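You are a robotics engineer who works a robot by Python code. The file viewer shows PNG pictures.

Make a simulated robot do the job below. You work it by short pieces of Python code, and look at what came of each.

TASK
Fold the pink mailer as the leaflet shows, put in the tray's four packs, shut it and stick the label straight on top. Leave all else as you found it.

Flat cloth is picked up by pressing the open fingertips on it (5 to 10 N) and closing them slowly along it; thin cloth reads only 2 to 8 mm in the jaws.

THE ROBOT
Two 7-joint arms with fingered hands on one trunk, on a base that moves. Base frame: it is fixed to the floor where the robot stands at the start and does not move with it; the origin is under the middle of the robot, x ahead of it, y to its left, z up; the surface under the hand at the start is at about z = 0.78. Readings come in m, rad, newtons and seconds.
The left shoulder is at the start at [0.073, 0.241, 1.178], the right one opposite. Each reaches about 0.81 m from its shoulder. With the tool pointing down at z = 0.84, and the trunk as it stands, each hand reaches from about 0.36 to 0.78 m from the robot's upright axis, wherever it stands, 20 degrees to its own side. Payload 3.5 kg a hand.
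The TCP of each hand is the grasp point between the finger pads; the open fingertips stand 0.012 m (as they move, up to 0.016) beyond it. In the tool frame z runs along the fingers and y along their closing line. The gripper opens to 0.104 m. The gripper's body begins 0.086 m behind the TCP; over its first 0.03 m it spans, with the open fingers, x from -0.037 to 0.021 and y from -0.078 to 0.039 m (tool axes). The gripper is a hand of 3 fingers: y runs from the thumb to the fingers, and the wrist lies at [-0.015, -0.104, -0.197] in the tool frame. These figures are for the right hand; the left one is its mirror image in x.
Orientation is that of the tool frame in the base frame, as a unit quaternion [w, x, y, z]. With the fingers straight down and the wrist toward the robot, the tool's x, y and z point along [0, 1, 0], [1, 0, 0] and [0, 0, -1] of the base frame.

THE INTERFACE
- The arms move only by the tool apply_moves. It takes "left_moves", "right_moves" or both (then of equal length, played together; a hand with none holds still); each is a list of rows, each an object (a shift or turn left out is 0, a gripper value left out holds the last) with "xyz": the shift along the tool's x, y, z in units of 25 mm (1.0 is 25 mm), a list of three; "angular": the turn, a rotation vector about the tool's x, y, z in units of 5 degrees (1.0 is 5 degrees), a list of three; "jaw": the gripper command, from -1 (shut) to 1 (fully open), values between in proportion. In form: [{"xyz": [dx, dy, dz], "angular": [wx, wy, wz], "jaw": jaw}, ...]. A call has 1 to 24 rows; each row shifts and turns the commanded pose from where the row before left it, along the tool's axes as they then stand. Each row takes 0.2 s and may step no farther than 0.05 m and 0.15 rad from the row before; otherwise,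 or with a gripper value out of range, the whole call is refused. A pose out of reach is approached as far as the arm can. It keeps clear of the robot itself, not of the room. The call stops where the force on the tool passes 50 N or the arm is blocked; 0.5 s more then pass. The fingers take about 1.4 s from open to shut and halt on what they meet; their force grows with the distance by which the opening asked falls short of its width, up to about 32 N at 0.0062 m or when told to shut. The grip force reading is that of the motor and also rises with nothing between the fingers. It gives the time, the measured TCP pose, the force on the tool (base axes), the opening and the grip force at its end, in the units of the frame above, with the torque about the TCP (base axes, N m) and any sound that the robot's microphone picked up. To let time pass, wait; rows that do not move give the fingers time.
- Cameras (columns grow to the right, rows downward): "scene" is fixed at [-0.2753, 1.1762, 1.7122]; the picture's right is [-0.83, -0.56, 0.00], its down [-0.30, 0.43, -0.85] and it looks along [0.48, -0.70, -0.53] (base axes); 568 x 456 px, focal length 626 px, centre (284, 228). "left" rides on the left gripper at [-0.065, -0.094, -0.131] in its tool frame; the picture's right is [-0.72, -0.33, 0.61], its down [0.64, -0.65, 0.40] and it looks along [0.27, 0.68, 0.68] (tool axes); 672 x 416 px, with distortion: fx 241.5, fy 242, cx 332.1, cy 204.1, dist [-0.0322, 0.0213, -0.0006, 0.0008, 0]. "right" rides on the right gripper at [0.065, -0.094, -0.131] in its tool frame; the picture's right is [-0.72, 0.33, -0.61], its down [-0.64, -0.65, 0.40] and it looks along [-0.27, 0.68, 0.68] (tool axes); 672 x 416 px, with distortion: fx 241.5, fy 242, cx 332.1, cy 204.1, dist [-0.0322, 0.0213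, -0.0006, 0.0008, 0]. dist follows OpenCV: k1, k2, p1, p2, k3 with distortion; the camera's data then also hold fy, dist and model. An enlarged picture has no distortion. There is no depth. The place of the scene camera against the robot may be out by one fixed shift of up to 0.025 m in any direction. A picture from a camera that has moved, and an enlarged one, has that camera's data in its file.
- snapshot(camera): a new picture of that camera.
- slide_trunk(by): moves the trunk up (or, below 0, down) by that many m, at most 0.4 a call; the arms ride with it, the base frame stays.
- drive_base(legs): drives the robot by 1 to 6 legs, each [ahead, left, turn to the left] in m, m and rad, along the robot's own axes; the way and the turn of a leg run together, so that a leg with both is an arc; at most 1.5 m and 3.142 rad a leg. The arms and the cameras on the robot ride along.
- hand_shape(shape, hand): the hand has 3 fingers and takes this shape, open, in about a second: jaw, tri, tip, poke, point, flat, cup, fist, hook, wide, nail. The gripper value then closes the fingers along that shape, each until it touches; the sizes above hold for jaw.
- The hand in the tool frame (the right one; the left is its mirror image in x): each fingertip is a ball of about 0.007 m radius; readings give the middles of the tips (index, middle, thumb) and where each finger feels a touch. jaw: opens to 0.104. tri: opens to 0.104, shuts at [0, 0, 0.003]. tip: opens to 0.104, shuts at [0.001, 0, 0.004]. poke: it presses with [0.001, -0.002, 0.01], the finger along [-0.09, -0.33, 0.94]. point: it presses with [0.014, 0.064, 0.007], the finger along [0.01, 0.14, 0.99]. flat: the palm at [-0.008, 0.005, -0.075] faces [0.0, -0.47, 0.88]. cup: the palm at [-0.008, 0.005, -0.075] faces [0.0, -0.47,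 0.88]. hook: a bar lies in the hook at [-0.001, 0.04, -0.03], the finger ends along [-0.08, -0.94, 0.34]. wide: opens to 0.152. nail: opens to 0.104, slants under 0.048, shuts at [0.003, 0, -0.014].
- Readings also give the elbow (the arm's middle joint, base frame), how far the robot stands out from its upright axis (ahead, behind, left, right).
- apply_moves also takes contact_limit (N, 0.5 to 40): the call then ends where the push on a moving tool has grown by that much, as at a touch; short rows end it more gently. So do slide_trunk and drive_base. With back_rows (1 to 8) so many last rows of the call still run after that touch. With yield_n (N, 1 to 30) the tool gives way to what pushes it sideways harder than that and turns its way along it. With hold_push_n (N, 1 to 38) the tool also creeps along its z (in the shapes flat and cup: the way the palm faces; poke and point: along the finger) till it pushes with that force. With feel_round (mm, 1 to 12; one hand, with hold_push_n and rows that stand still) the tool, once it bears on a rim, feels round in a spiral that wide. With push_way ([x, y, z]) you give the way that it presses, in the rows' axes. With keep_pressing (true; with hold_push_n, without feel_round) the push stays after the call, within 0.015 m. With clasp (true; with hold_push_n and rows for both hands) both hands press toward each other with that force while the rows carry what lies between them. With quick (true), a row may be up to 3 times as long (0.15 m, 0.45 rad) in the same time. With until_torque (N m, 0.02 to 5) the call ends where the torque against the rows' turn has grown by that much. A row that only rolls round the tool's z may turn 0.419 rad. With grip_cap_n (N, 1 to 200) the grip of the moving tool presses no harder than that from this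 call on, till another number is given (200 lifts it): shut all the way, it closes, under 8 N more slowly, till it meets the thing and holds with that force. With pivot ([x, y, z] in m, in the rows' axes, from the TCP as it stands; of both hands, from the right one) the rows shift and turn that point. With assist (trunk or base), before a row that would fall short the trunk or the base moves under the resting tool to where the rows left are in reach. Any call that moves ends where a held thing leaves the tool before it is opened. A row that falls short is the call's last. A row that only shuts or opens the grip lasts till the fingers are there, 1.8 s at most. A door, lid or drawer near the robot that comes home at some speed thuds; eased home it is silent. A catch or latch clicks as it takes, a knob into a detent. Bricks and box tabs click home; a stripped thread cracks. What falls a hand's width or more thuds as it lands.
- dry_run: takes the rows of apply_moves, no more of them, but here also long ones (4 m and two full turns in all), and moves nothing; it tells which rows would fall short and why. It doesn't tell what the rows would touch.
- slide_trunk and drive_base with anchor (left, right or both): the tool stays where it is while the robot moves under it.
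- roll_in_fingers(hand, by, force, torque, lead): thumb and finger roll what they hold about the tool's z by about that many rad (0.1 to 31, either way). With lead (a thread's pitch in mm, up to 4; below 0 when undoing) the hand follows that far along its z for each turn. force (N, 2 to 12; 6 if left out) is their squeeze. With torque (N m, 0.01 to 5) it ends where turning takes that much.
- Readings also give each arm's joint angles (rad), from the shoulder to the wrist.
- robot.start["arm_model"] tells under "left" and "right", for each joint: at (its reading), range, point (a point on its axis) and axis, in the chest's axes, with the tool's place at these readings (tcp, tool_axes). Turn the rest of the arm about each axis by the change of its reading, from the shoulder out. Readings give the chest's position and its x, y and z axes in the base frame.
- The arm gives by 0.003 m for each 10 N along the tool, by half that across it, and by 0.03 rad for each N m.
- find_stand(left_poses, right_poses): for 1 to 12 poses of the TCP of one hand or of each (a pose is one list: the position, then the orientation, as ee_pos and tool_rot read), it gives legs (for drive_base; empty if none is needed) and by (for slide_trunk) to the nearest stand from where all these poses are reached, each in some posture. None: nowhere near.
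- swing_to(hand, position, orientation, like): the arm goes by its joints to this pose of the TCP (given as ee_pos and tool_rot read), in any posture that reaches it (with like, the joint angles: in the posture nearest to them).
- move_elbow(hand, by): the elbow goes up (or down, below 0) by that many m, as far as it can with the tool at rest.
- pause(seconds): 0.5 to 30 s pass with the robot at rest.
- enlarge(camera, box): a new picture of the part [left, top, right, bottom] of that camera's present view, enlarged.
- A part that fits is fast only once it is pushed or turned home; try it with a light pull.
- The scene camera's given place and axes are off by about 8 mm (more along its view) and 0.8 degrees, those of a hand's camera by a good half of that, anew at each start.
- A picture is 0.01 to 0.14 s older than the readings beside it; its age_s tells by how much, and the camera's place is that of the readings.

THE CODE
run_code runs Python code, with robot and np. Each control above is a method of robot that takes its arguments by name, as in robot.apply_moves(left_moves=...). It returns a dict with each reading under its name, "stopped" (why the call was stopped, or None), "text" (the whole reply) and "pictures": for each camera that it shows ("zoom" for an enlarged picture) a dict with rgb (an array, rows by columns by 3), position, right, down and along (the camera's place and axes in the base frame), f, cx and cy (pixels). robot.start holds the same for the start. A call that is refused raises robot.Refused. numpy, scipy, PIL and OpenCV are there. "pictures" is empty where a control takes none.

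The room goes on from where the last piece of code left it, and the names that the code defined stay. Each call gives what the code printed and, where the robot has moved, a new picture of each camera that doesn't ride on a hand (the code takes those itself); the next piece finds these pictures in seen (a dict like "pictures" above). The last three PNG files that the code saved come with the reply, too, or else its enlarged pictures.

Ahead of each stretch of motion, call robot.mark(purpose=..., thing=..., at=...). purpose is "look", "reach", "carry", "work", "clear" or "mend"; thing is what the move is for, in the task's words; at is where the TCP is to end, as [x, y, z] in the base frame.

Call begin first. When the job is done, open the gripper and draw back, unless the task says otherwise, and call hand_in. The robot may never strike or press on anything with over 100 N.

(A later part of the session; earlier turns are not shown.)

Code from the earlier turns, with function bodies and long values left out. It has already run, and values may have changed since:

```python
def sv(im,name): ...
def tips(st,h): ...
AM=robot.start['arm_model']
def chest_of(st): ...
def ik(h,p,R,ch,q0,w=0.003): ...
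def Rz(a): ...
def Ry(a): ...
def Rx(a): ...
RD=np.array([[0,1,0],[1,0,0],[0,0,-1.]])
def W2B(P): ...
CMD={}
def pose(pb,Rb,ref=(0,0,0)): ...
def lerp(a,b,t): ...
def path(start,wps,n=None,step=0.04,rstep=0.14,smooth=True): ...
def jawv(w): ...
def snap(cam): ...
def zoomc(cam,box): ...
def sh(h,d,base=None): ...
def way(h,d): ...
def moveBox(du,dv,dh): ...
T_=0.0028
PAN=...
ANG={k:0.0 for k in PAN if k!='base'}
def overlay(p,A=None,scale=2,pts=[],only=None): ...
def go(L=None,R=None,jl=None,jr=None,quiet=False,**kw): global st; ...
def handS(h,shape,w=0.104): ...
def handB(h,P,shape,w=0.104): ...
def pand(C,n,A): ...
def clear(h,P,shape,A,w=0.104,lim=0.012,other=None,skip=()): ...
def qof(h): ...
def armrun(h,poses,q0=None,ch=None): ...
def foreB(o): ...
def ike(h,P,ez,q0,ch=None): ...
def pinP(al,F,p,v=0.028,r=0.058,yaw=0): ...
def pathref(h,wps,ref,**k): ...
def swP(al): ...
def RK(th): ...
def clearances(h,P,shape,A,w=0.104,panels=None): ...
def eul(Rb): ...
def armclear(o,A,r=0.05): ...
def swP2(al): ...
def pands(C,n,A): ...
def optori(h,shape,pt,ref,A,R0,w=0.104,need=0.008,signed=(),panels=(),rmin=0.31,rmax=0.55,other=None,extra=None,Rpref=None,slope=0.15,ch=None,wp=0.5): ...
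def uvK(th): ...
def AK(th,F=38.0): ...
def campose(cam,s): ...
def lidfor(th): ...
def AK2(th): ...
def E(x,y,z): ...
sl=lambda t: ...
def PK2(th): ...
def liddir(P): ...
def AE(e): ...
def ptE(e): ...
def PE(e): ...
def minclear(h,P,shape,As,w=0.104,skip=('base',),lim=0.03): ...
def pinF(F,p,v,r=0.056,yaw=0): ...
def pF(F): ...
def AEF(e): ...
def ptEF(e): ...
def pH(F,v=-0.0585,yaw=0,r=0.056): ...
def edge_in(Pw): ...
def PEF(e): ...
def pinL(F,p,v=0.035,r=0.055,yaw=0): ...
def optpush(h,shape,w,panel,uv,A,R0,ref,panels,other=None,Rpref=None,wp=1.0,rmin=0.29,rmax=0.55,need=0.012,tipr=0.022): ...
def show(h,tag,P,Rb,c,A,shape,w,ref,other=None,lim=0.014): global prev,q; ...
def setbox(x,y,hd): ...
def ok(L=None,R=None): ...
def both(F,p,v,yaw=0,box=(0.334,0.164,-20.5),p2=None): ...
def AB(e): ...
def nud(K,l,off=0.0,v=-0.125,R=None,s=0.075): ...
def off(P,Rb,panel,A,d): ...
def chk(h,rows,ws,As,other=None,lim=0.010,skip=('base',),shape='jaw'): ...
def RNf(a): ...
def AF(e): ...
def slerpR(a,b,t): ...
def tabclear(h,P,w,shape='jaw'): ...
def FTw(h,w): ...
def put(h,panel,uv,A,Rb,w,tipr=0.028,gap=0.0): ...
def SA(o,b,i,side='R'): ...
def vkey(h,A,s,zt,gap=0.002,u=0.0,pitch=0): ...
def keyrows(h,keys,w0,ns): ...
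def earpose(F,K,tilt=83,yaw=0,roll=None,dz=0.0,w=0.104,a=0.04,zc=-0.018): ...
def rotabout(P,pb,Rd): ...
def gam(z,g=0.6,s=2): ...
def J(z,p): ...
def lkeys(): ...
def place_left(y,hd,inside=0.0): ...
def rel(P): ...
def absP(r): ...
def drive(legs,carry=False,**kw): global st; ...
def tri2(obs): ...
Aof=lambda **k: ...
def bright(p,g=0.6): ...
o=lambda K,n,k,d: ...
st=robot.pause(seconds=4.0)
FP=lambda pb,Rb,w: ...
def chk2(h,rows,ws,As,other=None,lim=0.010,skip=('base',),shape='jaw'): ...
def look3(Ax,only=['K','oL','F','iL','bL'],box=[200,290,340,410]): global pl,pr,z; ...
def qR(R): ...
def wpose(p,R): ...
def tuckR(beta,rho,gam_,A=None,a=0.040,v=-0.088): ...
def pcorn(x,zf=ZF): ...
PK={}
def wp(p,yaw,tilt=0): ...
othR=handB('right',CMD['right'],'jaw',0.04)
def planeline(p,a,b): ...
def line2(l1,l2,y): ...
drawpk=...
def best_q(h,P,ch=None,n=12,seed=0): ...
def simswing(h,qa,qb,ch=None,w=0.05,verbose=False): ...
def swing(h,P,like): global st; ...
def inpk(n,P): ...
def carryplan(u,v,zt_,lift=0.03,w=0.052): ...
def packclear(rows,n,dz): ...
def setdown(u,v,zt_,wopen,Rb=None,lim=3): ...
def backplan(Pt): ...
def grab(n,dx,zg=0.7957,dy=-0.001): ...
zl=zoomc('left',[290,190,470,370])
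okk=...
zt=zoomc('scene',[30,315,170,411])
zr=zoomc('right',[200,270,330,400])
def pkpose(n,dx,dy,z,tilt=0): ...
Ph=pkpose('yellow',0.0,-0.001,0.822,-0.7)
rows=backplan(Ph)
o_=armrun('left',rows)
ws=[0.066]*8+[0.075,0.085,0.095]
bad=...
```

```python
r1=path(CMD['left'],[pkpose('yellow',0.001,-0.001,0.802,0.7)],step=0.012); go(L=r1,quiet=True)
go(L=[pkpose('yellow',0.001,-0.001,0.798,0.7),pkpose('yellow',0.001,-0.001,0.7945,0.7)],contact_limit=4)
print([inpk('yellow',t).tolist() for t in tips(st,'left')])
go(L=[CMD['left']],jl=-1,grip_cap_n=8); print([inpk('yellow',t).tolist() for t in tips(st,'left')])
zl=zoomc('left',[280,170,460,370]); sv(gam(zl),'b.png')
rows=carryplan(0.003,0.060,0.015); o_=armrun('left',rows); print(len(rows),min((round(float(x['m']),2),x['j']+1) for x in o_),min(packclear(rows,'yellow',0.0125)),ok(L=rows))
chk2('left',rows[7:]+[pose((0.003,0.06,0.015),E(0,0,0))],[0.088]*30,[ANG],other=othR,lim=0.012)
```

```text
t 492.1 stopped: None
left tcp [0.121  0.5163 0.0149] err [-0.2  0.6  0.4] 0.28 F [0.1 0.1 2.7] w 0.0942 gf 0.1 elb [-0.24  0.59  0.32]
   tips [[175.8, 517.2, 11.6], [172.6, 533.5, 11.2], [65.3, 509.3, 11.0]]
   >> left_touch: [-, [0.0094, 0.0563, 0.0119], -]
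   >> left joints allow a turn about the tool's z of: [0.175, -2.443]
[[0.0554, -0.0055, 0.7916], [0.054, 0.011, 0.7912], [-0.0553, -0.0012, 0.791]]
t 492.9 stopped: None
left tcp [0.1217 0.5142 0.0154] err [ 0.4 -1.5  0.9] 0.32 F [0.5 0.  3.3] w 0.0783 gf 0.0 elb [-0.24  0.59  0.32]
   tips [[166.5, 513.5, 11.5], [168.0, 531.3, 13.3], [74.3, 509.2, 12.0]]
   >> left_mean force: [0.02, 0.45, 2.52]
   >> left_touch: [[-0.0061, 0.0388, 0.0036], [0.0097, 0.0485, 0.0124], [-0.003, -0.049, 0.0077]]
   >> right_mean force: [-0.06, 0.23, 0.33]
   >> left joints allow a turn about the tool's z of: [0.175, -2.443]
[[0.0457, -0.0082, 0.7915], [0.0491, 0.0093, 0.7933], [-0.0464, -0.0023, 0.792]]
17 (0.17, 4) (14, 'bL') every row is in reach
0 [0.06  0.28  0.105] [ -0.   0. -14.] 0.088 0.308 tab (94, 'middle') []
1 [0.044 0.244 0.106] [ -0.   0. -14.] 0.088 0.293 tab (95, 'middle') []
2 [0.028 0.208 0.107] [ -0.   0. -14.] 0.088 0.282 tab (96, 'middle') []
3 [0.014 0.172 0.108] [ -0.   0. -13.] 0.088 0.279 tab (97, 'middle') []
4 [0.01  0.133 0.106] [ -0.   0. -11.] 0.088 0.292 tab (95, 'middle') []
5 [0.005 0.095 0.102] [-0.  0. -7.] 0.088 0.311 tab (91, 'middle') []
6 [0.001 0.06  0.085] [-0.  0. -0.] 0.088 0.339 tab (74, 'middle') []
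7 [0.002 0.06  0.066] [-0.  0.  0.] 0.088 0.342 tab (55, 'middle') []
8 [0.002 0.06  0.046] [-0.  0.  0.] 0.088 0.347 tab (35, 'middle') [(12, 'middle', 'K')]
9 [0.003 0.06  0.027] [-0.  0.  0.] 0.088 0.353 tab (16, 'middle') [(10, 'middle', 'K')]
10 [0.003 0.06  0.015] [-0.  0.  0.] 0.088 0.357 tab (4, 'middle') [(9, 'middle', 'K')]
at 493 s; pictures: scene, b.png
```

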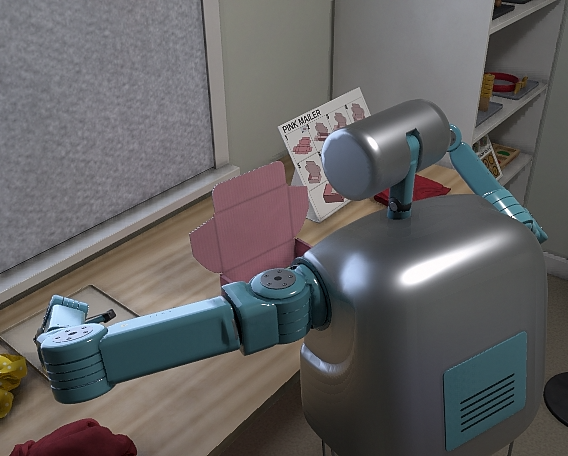

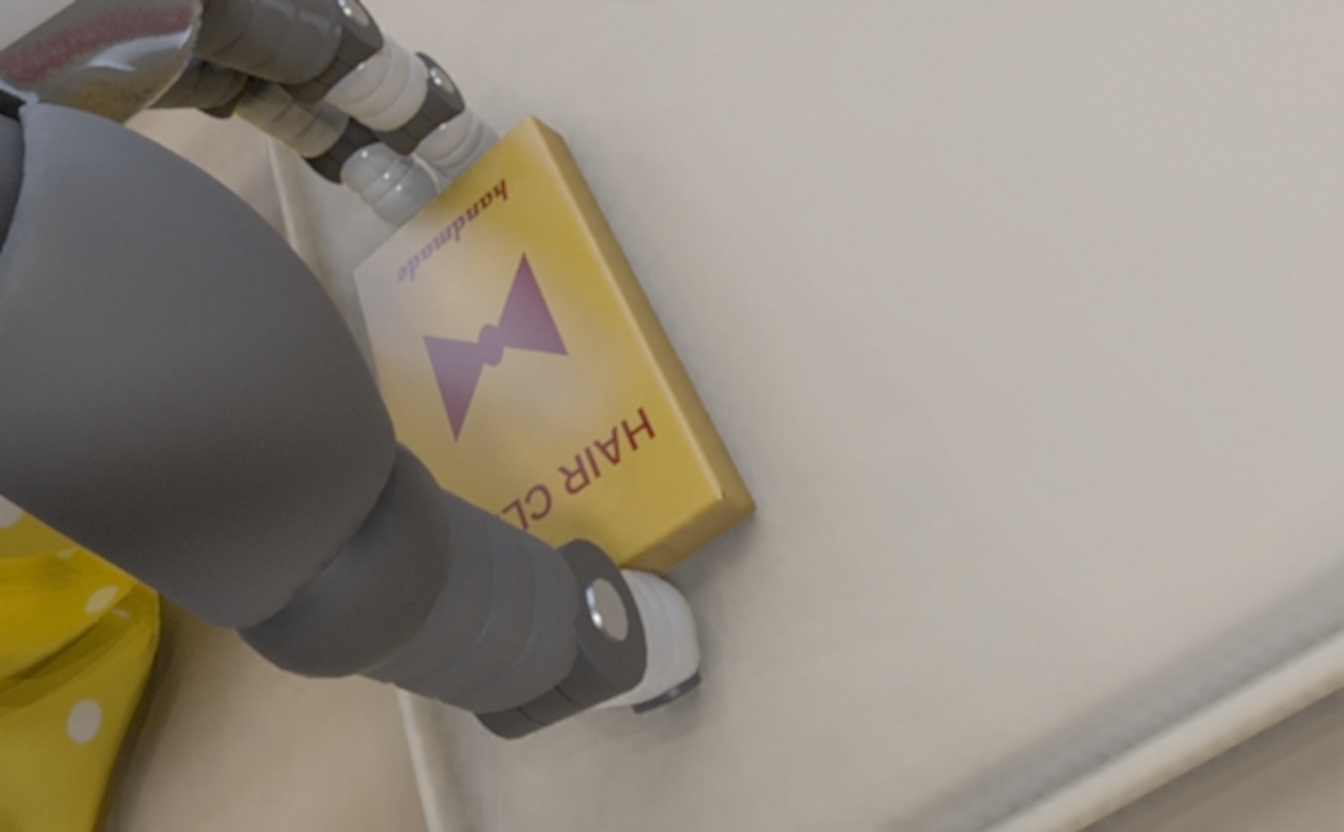

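```python
P=(CMD['left'][0]+[0,0,0.001],CMD['left'][1])
go(L=[P,P,P],jl=-1,grip_cap_n=10); print([inpk('yellow',t).tolist() for t in tips(st,'left')])
zl=zoomc('left',[280,170,460,370]); sv(gam(zl),'b.png')
```

```text
t 493.7 stopped: None
left tcp [0.1213 0.5146 0.0158] err [ 0.  -1.1  0.3] 0.17 F [ 0.2 -0.9  1. ] w 0.0738 gf 10.3 elb [-0.24  0.59  0.32]
   tips [[165.6, 513.2, 12.4], [164.7, 530.4, 12.8], [76.8, 509.1, 12.2]]
   >> left_mean force: [-0.29, -0.37, 2.28]
   >> left_touch: [[-0.0064, 0.0397, 0.0037], [0.0106, 0.042, 0.0061], [0.0004, -0.04, 0.003]]
   >> right_mean force: [0.1, 0.06, -0.09]
   >> left joints allow a turn about the tool's z of: [0.175, -2.443]
[[0.0447, -0.0084, 0.7924], [0.0458, 0.0088, 0.7928], [-0.0439, -0.0026, 0.7922]]
at 494 s; pictures: scene, b.png
```

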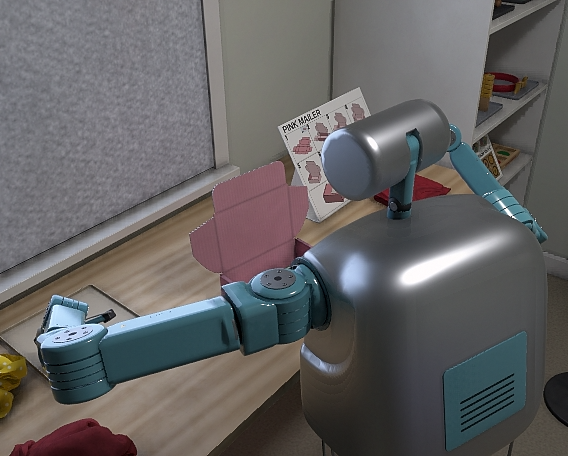

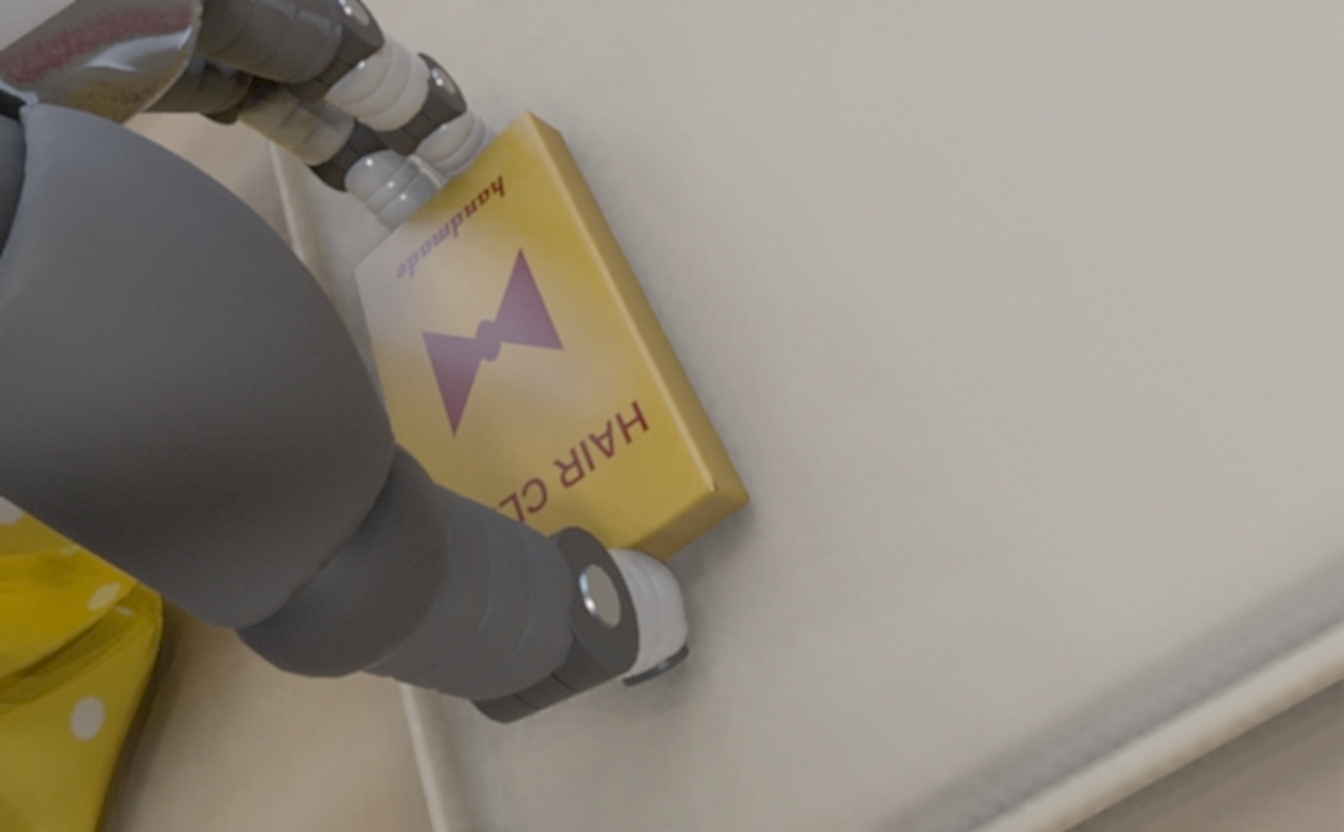

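```python
rows=carryplan(0.003,0.058,0.0155)
robot.mark(purpose="carry",thing="yellow HAIR CLIPS pack",at=pose((0.003,0.058,0.0155),E(0,0,0))[0].tolist())
go(L=rows,quiet=True); print(st['left_gripper_width'],st['left_finger_force'],st.get('left_touch'))
if not st['stopped'] and st['left_finger_force']>5:
    okk=setdown(0.003,0.058,0.0158,0.088)
zr=zoomc('right',[110,140,380,416]); sv(overlay(bright(zr),ANG,only=['K','oL','F','lid','oR','tuck','dR']),'a.png')
pl=snap('left'); sv(overlay(bright(pl),ANG,only=['K','oL','F','lid','oR','iR']),'b.png')
```

```text
0.0752 9.7 [[-0.006, 0.0399, 0.0041], [0.0103, 0.04, 0.0034], [-0.0003, -0.0385, 0.0035]]
t 498.7 stopped: None
left tcp [0.0046 0.0577 0.0145] err [ 1.6 -0.3 -0.8] 0.08 F [-0.2  1.1  0.4] w 0.0752 gf 10.0 elb [-0.05  0.34  0.28]
   tips [[48.4, 51.2, 10.7], [49.6, 68.4, 11.1], [-40.2, 57.2, 11.3]]
   >> left_touch: [[-0.0061, 0.0402, 0.0038], [0.0104, 0.0414, 0.0067], [-0.0004, -0.0391, 0.0031]]
   >> left joints allow a turn about the tool's z of: [1.222, -1.396]
open 0.0884 None [None, [0.0095, 0.0533, 0.0118], None] []
at 500 s; pictures: scene, a.png, b.png
```

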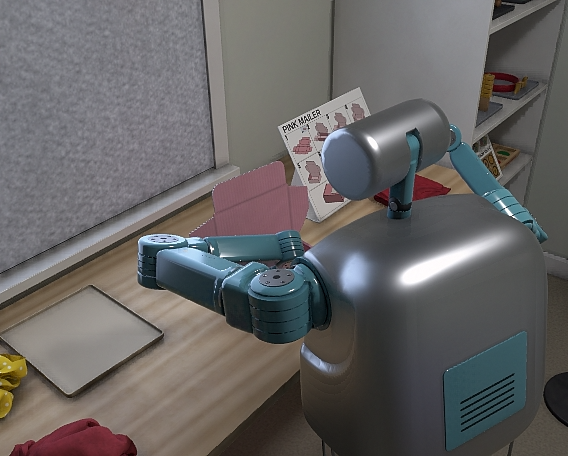

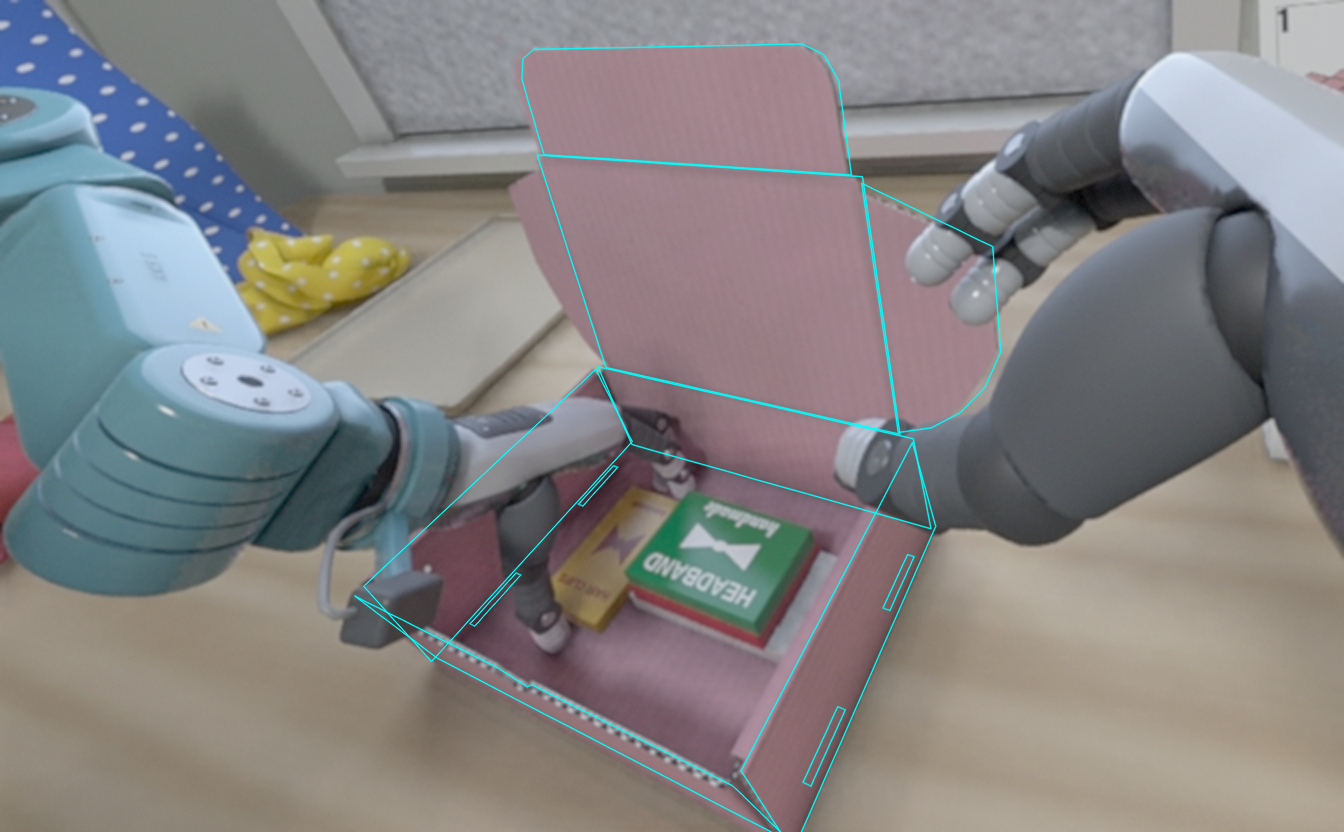

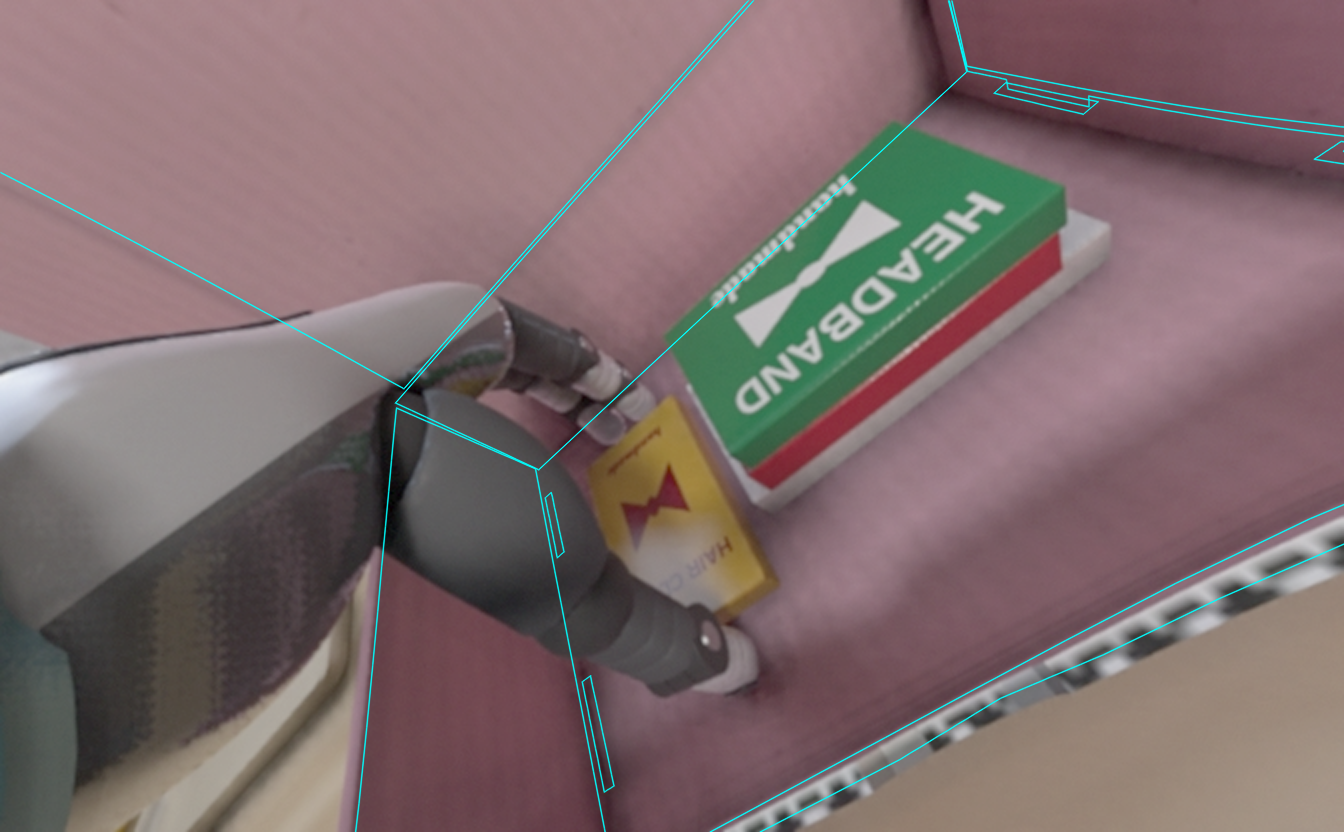

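```python
moveBox(-0.0012,0.003,0)
PB=[((0.012,-0.0305,0.0086),(0.028,0.0545,0.0058)),((0.012,-0.028,0.021),(0.0283,0.045,0.0068)),((0.0107,-0.028,0.0335),(0.0266,0.0446,0.0058)),((0.006,0.0565,0.0076),(0.0395,0.0245,0.0048))]
def packd(C):
    D=[]
    for c,hh in PB:
        q=np.abs(C-np.array(c))-np.array(hh); D.append(np.linalg.norm(np.maximum(q,0),axis=1)+np.minimum(q.max(1),0))
    return np.min(D,0)
def floorpose(h,u,v,Rb):
    S,N=handS(h,'jaw',0.0); low=((S[:,:3]@Rb.T)[:,2]-S[:,3]).min(); return pose((u,v,T_-low),Rb)
def fp_eval(h,P,A=None,other=None):
    A=A or ANG; C,r,N=handB(h,P,'jaw',0.0)
    return min((packd(C)-r).min(),1),min((pand(C,n,A)-r).min() for n in PAN if n!='base')
res=[]; q0=qof('left'); ch=chest_of(st); rg=np.array(AM['left']['range'])
for yaw in (-40,-50,-60,-70,-80):
  for tx in (-15,-8,0,8):
    for ty in (-6,0,6,12):
        Rb=Ry(ty)@Rx(tx)@Rz(yaw)@RD; best=None
        for u in (-0.056,-0.052,-0.048,-0.044,-0.04):
            P=floorpose('left',u,-0.005,Rb); a,b=fp_eval('left',P)
            if best is None or min(a,b)>best[0]: best=(min(a,b),u,P)
        q,ep,er=ik('left',best[2][0],best[2][1],ch,q0); m=np.minimum(q-rg[:,0],rg[:,1]-q).min()
        res.append((round(best[0]*1000,1),round(float(m),2),yaw,tx,ty,best[1],np.round(q,2).tolist()))
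for r_ in sorted([r for r in res if r[1]>0.2],reverse=True)[:12]: print(r_)
```

```text
(np.float64(9.9), 0.31, -80, -15, 6, -0.056, [1.9, 0.48, -2.26, 1.96, 0.27, -0.14, 1.43])
(np.float64(9.7), 0.6, -80, 8, 0, -0.056, [1.69, 0.4, -1.82, 1.91, 1.15, -0.87, 0.45])
(np.float64(9.4), 0.35, -80, -15, 0, -0.052, [1.87, 0.51, -2.22, 2.01, 0.23, -0.25, 1.35])
(np.float64(8.7), 0.24, -80, -8, 0, -0.052, [2.01, 0.37, -2.32, 1.99, 0.39, -0.26, 1.36])
(np.float64(8.2), 0.61, -80, 0, 6, -0.056, [1.59, 0.5, -1.75, 1.9, 1.24, -0.74, 0.3])
(np.float64(8.0), 0.3, -80, -8, -6, -0.048, [1.95, 0.41, -2.26, 2.04, 0.36, -0.4, 1.27])
(np.float64(7.3), 0.38, -80, -15, -6, -0.048, [1.83, 0.52, -2.19, 2.05, 0.16, -0.36, 1.31])
(np.float64(7.2), 0.68, -80, 8, 6, -0.056, [1.56, 0.42, -1.66, 1.84, 1.28, -0.96, 0.27])
(np.float64(7.2), 0.27, -80, 0, -6, -0.048, [2.05, 0.28, -2.3, 2.01, 0.64, -0.44, 1.15])
(np.float64(6.6), 0.54, -80, 8, -6, -0.052, [1.82, 0.35, -1.97, 1.97, 0.99, -0.8, 0.64])
(np.float64(5.7), 0.62, -80, -15, 12, -0.056, [1.41, 0.64, -1.64, 1.89, 1.38, -0.51, 0.08])
(np.float64(5.4), 0.65, -80, -8, 12, -0.056, [1.42, 0.58, -1.59, 1.87, 1.37, -0.69, 0.11])
at 500 s; pictures: none, as the robot has not moved
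```

```python
RbF=Ry(2)@Rx(4)@Rz(-85)@RD
PF=floorpose('left',-0.0505,-0.008,RbF); print(fp_eval('left',PF),np.round(W2B(PF[0]),4))
c=CMD['left']
keys=[(sh('left',(0,0.001,0.02)),0.088),(pose((-0.002,0.056,0.066),E(0,0,-8)),0.08),(pose((-0.018,0.035,0.078),E(1,0,-45)),0.035),(pose((-0.046,0.0,0.066),Ry(2)@Rx(4)@Rz(-80)@RD),0.0),(sh('left',(0,0,0.022),PF),0.0),(sh('left',(0,0,0.006),PF),0.0)]
rl,wl=keyrows('left',keys,0.088,[1,2,5,5,2,1])
def hs(h,P,w): return handB(h,P,'jaw',w)
chk2('left',rl,wl,[ANG],lim=0.008); print([round(float((packd(hs('left',P,w)[0])-hs('left',P,w)[1]).min())*1000) for P,w in zip(rl,wl)])
o_=armrun('left',rl); print([(round(float(x['m']),2),x['j']+1) for x in o_],np.round(o_[-1]['q'],2)); print(ok(L=rl))
othL=hs('left',PF,0.0)
TK=lambda b,r,a=0.038,g=25: tuckR(b,r,g,a=a)
P0,_=TK(0,48,0.037)
pre=(P0[0]-P0[1][:,2]*0.045,P0[1])
rr=path(CMD['right'],[pre],n=10)+path(pre,[P0],n=3)
chk2('right',rr,[0.05]*20,[ANG],other=othL,lim=0.015)
KT=[TK(b,r) for b,r in((14,50),(35,64),(58,78),(85,88),(112,96))]
for P,A in KT: chk2('right',[P],[0.003],[A],other=othL,skip=('base','tuck'),lim=0.02)
o_=armrun('right',rr+[k[0] for k in KT]); print([(round(float(x['m']),2),x['j']+1) for x in o_]); print(np.round([x['q'] for x in o_],2)[::3]); print(ok(R=rr+[k[0] for k in KT]))
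```

```text
(np.float64(0.00741571605594305), np.float64(0.015869539245817535)) [-0.0505 -0.008   0.0146]
0 [0.004 0.056 0.035] [-0.  0.  0.] 0.088 0.351 tab (24, 'middle') []
1 [0.001 0.056 0.051] [-0.  0. -4.] 0.084 0.341 tab (40, 'middle') []
2 [-0.002  0.056  0.066] [-0.  0. -8.] 0.08 0.332 tab (55, 'middle') []
3 [-0.005  0.052  0.068] [  0.   0. -15.] 0.071 0.328 tab (57, 'middle') []
4 [-0.008  0.048  0.071] [  0.   0. -23.] 0.062 0.325 tab (60, 'middle') []
5 [-0.012  0.043  0.073] [  1.   0. -30.] 0.053 0.324 tab (62, 'middle') []
6 [-0.015  0.039  0.076] [  1.   0. -38.] 0.044 0.325 tab (64, 'middle') []
7 [-0.018  0.035  0.078] [  1.   0. -45.] 0.035 0.327 tab (67, 'middle') []
8 [-0.024  0.028  0.076] [  1.   1. -52.] 0.028 0.334 tab (64, 'middle') []
9 [-0.029  0.021  0.073] [  2.   1. -59.] 0.021 0.342 tab (62, 'middle') []
10 [-0.035  0.014  0.071] [  3.   1. -66.] 0.014 0.352 tab (59, 'middle') []
11 [-0.04   0.007  0.068] [  3.   2. -73.] 0.007 0.362 tab (57, 'middle') []
12 [-0.046 -0.     0.066] [  4.   2. -80.] 0.0 0.374 tab (54, 'middle') []
13 [-0.048 -0.004  0.051] [  4.   2. -83.] 0.0 0.381 tab (40, 'middle') []
14 [-0.051 -0.008  0.037] [  4.   2. -85.] 0.0 0.388 tab (25, 'middle') []
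15 [-0.051 -0.008  0.021] [  4.   2. -85.] 0.0 0.392 tab (9, 'middle') []
[14, 27, 30, 25, 23, 24, 25, 28, 25, 22, 20, 20, 22, 15, 13, 9]
[(0.4, 6), (0.42, 4), (0.38, 4), (0.36, 4), (0.35, 4), (0.35, 4), (0.35, 4), (0.36, 4), (0.39, 4), (0.43, 4), (0.47, 4), (0.51, 4), (0.56, 4), (0.59, 4), (0.63, 4), (0.65, 4)] [ 1.74  0.42 -1.87  1.87  1.33 -0.71  0.24]
every row is in reach
0 [-0.022 -0.207  0.267] [56. -6. 11.] 0.05 0.36 tab (251, 'thumb') []
1 [-0.008 -0.198  0.269] [58. -8. 14.] 0.05 0.365 tab (251, 'thumb') []
2 [ 0.005 -0.19   0.271] [59. -9. 17.] 0.05 0.37 tab (251, 'thumb') []
3 [ 0.018 -0.181  0.272] [ 60. -10.  20.] 0.05 0.377 tab (251, 'thumb') []
4 [ 0.031 -0.173  0.274] [ 62. -11.  22.] 0.05 0.384 tab (251, 'thumb') []
5 [ 0.044 -0.164  0.276] [ 63. -12.  25.] 0.05 0.392 tab (250, 'wrist') []
6 [ 0.057 -0.156  0.278] [ 65. -13.  28.] 0.05 0.401 tab (242, 'wrist') []
7 [ 0.07  -0.148  0.279] [ 67. -14.  31.] 0.05 0.411 tab (234, 'wrist') []
8 [ 0.084 -0.139  0.281] [ 69. -15.  34.] 0.05 0.422 tab (226, 'wrist') []
9 [ 0.097 -0.131  0.283] [ 70. -16.  37.] 0.05 0.434 tab (218, 'wrist') []
10 [ 0.101 -0.117  0.278] [ 70. -16.  37.] 0.05 0.434 tab (213, 'wrist') [(12, 'index', 'tuck')]
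11 [ 0.105 -0.103  0.273] [ 70. -16.  37.] 0.05 0.435 tab (208, 'wrist') [(5, 'index', 'tuck'), (13, 'middle', 'tuck')]
12 [ 0.109 -0.09   0.268] [ 70. -16.  37.] 0.05 0.436 tab (203, 'wrist') [(6, 'index', 'tuck'), (14, 'thumb', 'tuck')]
0 [ 0.1   -0.09   0.269] [ 71. -16.  39.] 0.003 0.428 tab (200, 'wrist') []
0 [ 0.086 -0.09   0.265] [ 75. -20.  53.] 0.003 0.43 tab (166, 'wrist') []
0 [ 0.074 -0.09   0.255] [ 81. -23.  68.] 0.003 0.444 tab (129, 'wrist') []
0 [ 0.066 -0.09   0.238] [ 85. -25.  79.] 0.003 0.461 tab (96, 'wrist') []
0 [ 0.066 -0.09   0.22 ] [ 89. -25.  88.] 0.003 0.485 tab (67, 'wrist') [(19, 'middle', 'lid')]
[(0.5, 4), (0.52, 4), (0.55, 4), (0.58, 4), (0.61, 4), (0.65, 4), (0.69, 4), (0.74, 4), (0.79, 4), (0.76, 2), (0.74, 2), (0.72, 2), (0.69, 2), (0.69, 2), (0.59, 2), (0.47, 2), (0.41, 2), (0.37, 2)]
[[ 0.69  0.82  0.02  2.01  1.64 -1.18  0.58]
 [ 0.74  0.68 -0.05  1.94  1.58 -1.07  0.44]
 [ 0.79  0.52 -0.11  1.82  1.57 -0.97  0.24]
 [ 0.84  0.36 -0.13  1.66  1.63 -0.91 -0.04]
 [ 0.84  0.29 -0.2   1.65  1.55 -0.84 -0.04]
 [ 0.67  0.07  0.03  1.61  1.9  -1.01 -0.89]]
every row is in reach
at 500 s; pictures: scene
```

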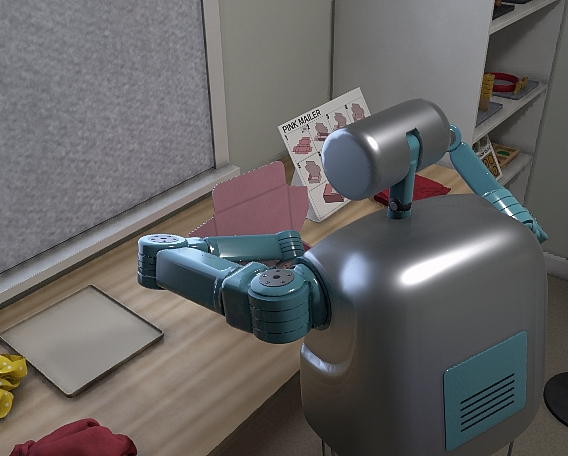

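```python
P0=sh('right',(0.003,0,0),TK(0,48,0.037)[0]); pre=(P0[0]-P0[1][:,2]*0.045,P0[1])
rr=path(CMD['right'],[pre],n=16)
robot.mark(purpose="reach",thing="mailer's floor and tuck flap",at=PF[0].tolist())
go(L=rl,R=rr,jl=[jawv(w) for w in wl],jr=jawv(0.05),grip_cap_n=12)
go(L=[sh('left',(0,0,-0.004))]+[sh('left',(0,0,-0.005))]*3,hold_push_n=22,keep_pressing=True,push_way=way('left',(0,0,-1)))
pr=snap('right'); sv(overlay(bright(pr),ANG,only=['K','oL','F','lid','oR','tuck','dR']),'a.png')
pl=snap('left'); sv(overlay(bright(pl),ANG,only=['K','oL','F','lid','oR','iR']),'b.png')
z=zoomc('scene',[170,130,350,290]); sv(overlay(bright(z),ANG,only=['lid','tuck','dR','dL']),'c.png')
```

```text
t 504.3 stopped: None
left tcp [-0.0505 -0.0094  0.0211] err [ 0.  -1.4  0.5] 0.25 F [ 0.6 -0.3  0.7] w 0.0001 gf 11.8 elb [-0.04  0.35  0.32]
   tips [[-54.9, -14.0, 16.9], [-38.7, -11.8, 18.4], [-49.5, -5.8, 19.5]]
right tcp [ 0.0996 -0.1308  0.2817] err [-0.1 -0.2 -1.1] 0.38 F [0.3 0.9 0.3] w 0.0478 gf 0.2 elb [-0.26 -0.31  0.12]
   tips [[122.3, -124.7, 305.0], [131.7, -131.5, 292.3], [75.5, -127.8, 259.8]]
   >> left joints allow a turn about the tool's z of: [2.967, -2.793]
   >> right joints allow a turn about the tool's z of: [3.142, -1.571]
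t 505.2 stopped: None
left tcp [-0.0491 -0.0121  0.0142] err [ 1.4 -4.1 -1.4] 0.74 F [ 0.2  0.3 21.8] w 0.0001 gf 12.1 elb [-0.04  0.34  0.31]
   tips [[-53.9, -14.4, 11.2], [-37.3, -14.5, 11.6], [-47.6, -8.2, 12.6]]
   >> left_mean force: [0.92, -0.03, 21.73]
   >> left_still pressing with: 22
   >> left_touch: [[-0.0049, 0.001, 0.0076], -, -]
   >> right_mean force: [0.29, 0.08, 0.02]
   >> left joints allow a turn about the tool's z of: [2.793, -2.793]
at 505 s; pictures: scene, a.png, b.png, c.png
```

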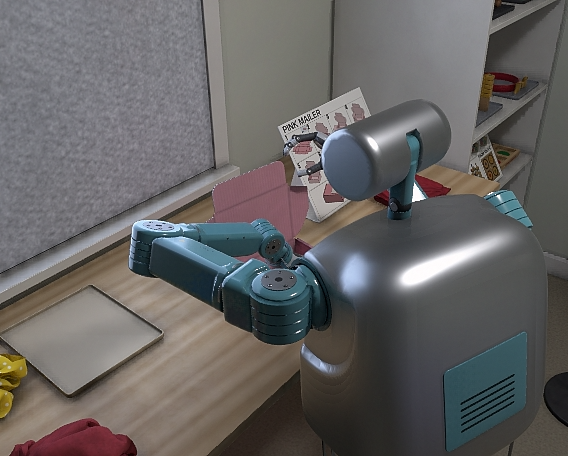

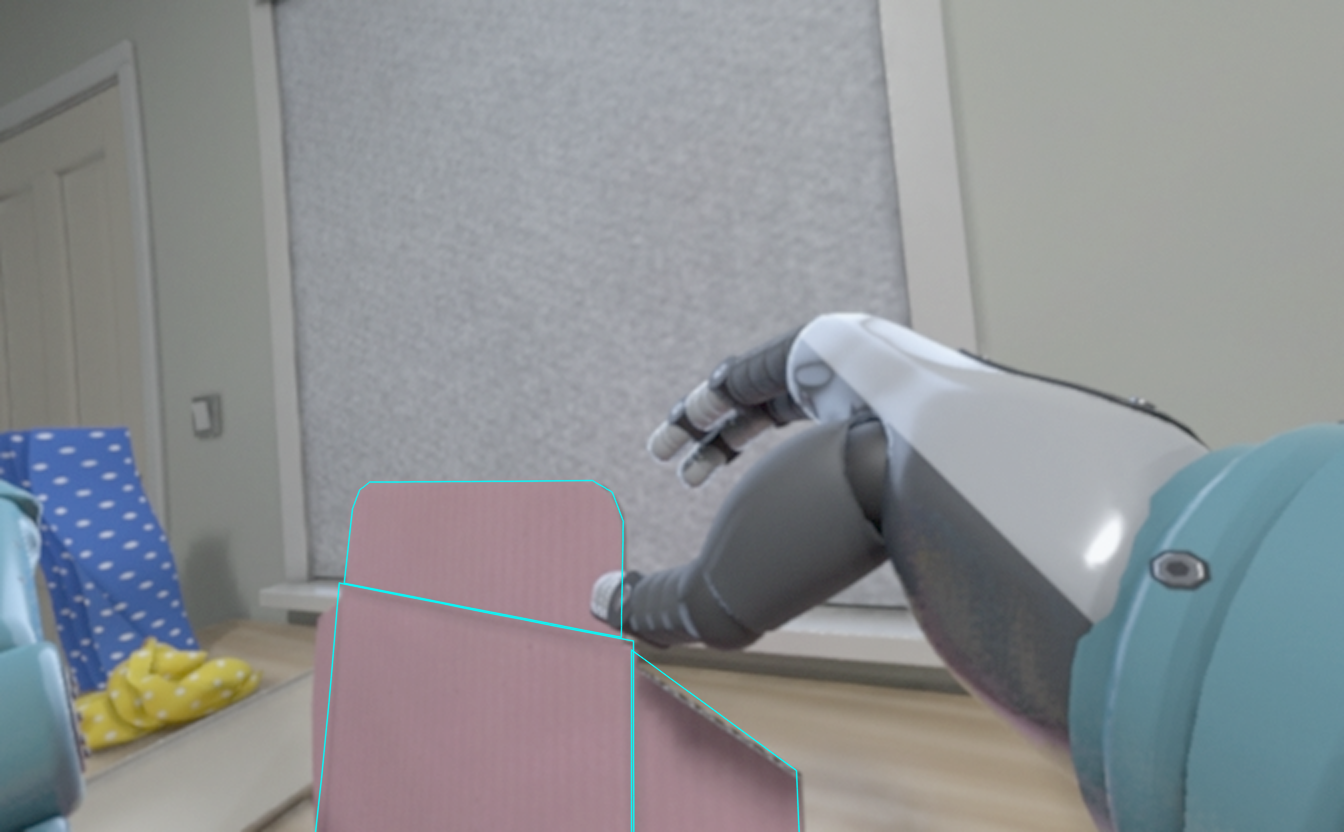

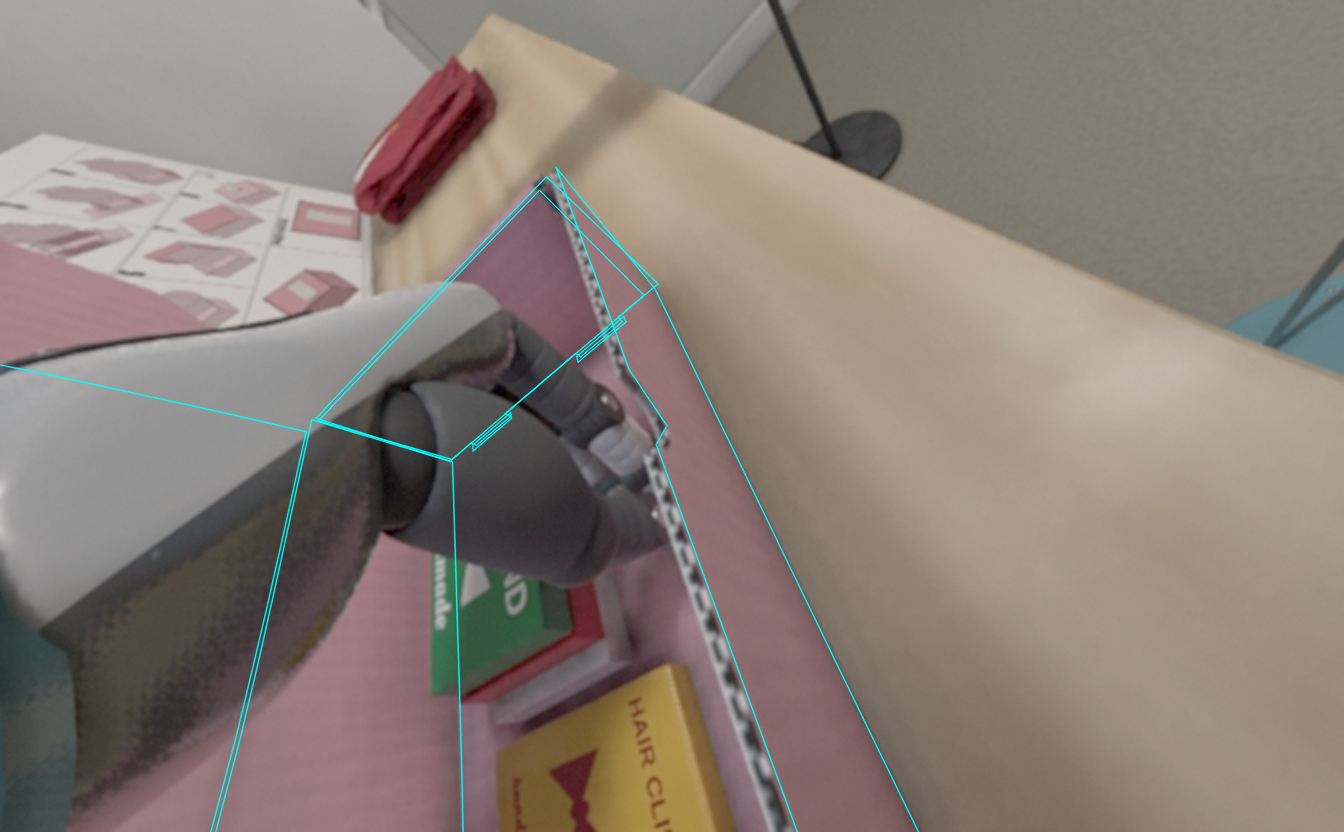

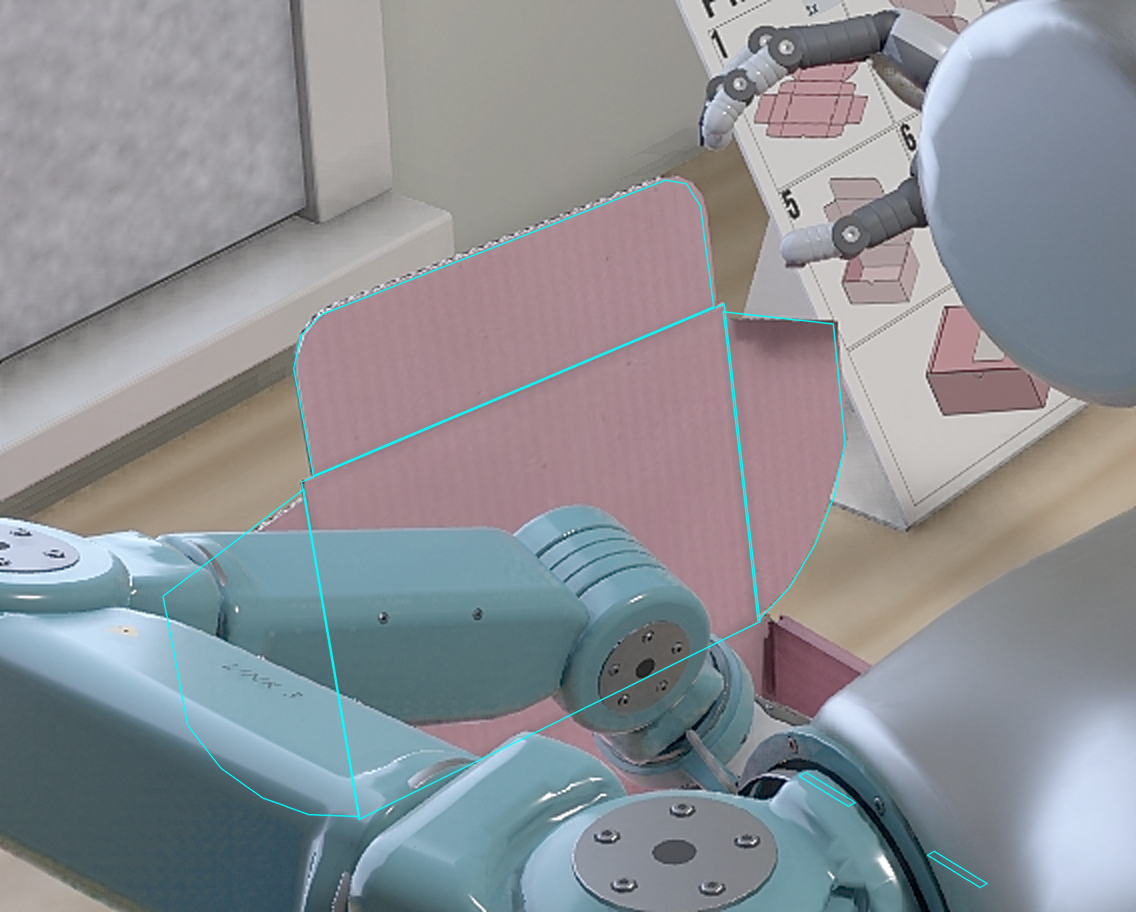

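```python
r1=path(CMD['right'],[P0],n=3)
robot.mark(purpose="work",thing="tuck flap of the mailer's lid",at=KT[-1][0][0].tolist())
r2=[P0,lerp(P0,KT[0][0],0.3),lerp(P0,KT[0][0],0.7),KT[0][0],KT[0][0]]
go(R=r1+r2,jr=[jawv(w) for w in [0.05]*3+[0.03,0.018,0.008,0.0,0.0]],grip_cap_n=25)
def lookT(Ax,only=['lid','tuck','dR','dL']):
    global pr,z
    pr=snap('right'); sv(overlay(bright(pr),Ax,only=only),'a.png')
    z=zoomc('scene',[170,130,350,290]); sv(overlay(bright(z),Ax,only=only),'c.png')
lookT(KT[0][1])
```

```text
t 509.1 stopped: None
right tcp [ 0.0995 -0.0916  0.2678] err [-0.2 -1.8 -1.5] 0.38 F [-0.7  1.1  0.5] w 0.0014 gf 24.7 elb [-0.26 -0.28  0.1 ]
   tips [[103.1, -85.2, 275.7], [105.4, -94.2, 260.2], [92.5, -88.5, 265.7]]
   >> left_still pressing with: 22
   >> right_touch: [[0.0077, 0.0054, 0.0025], [-0.0065, -0.0053, -0.0008], [0.0009, -0.003, 0.003]]
   >> right joints allow a turn about the tool's z of: [3.491, -1.745]
at 509 s; pictures: scene, a.png, c.png
```

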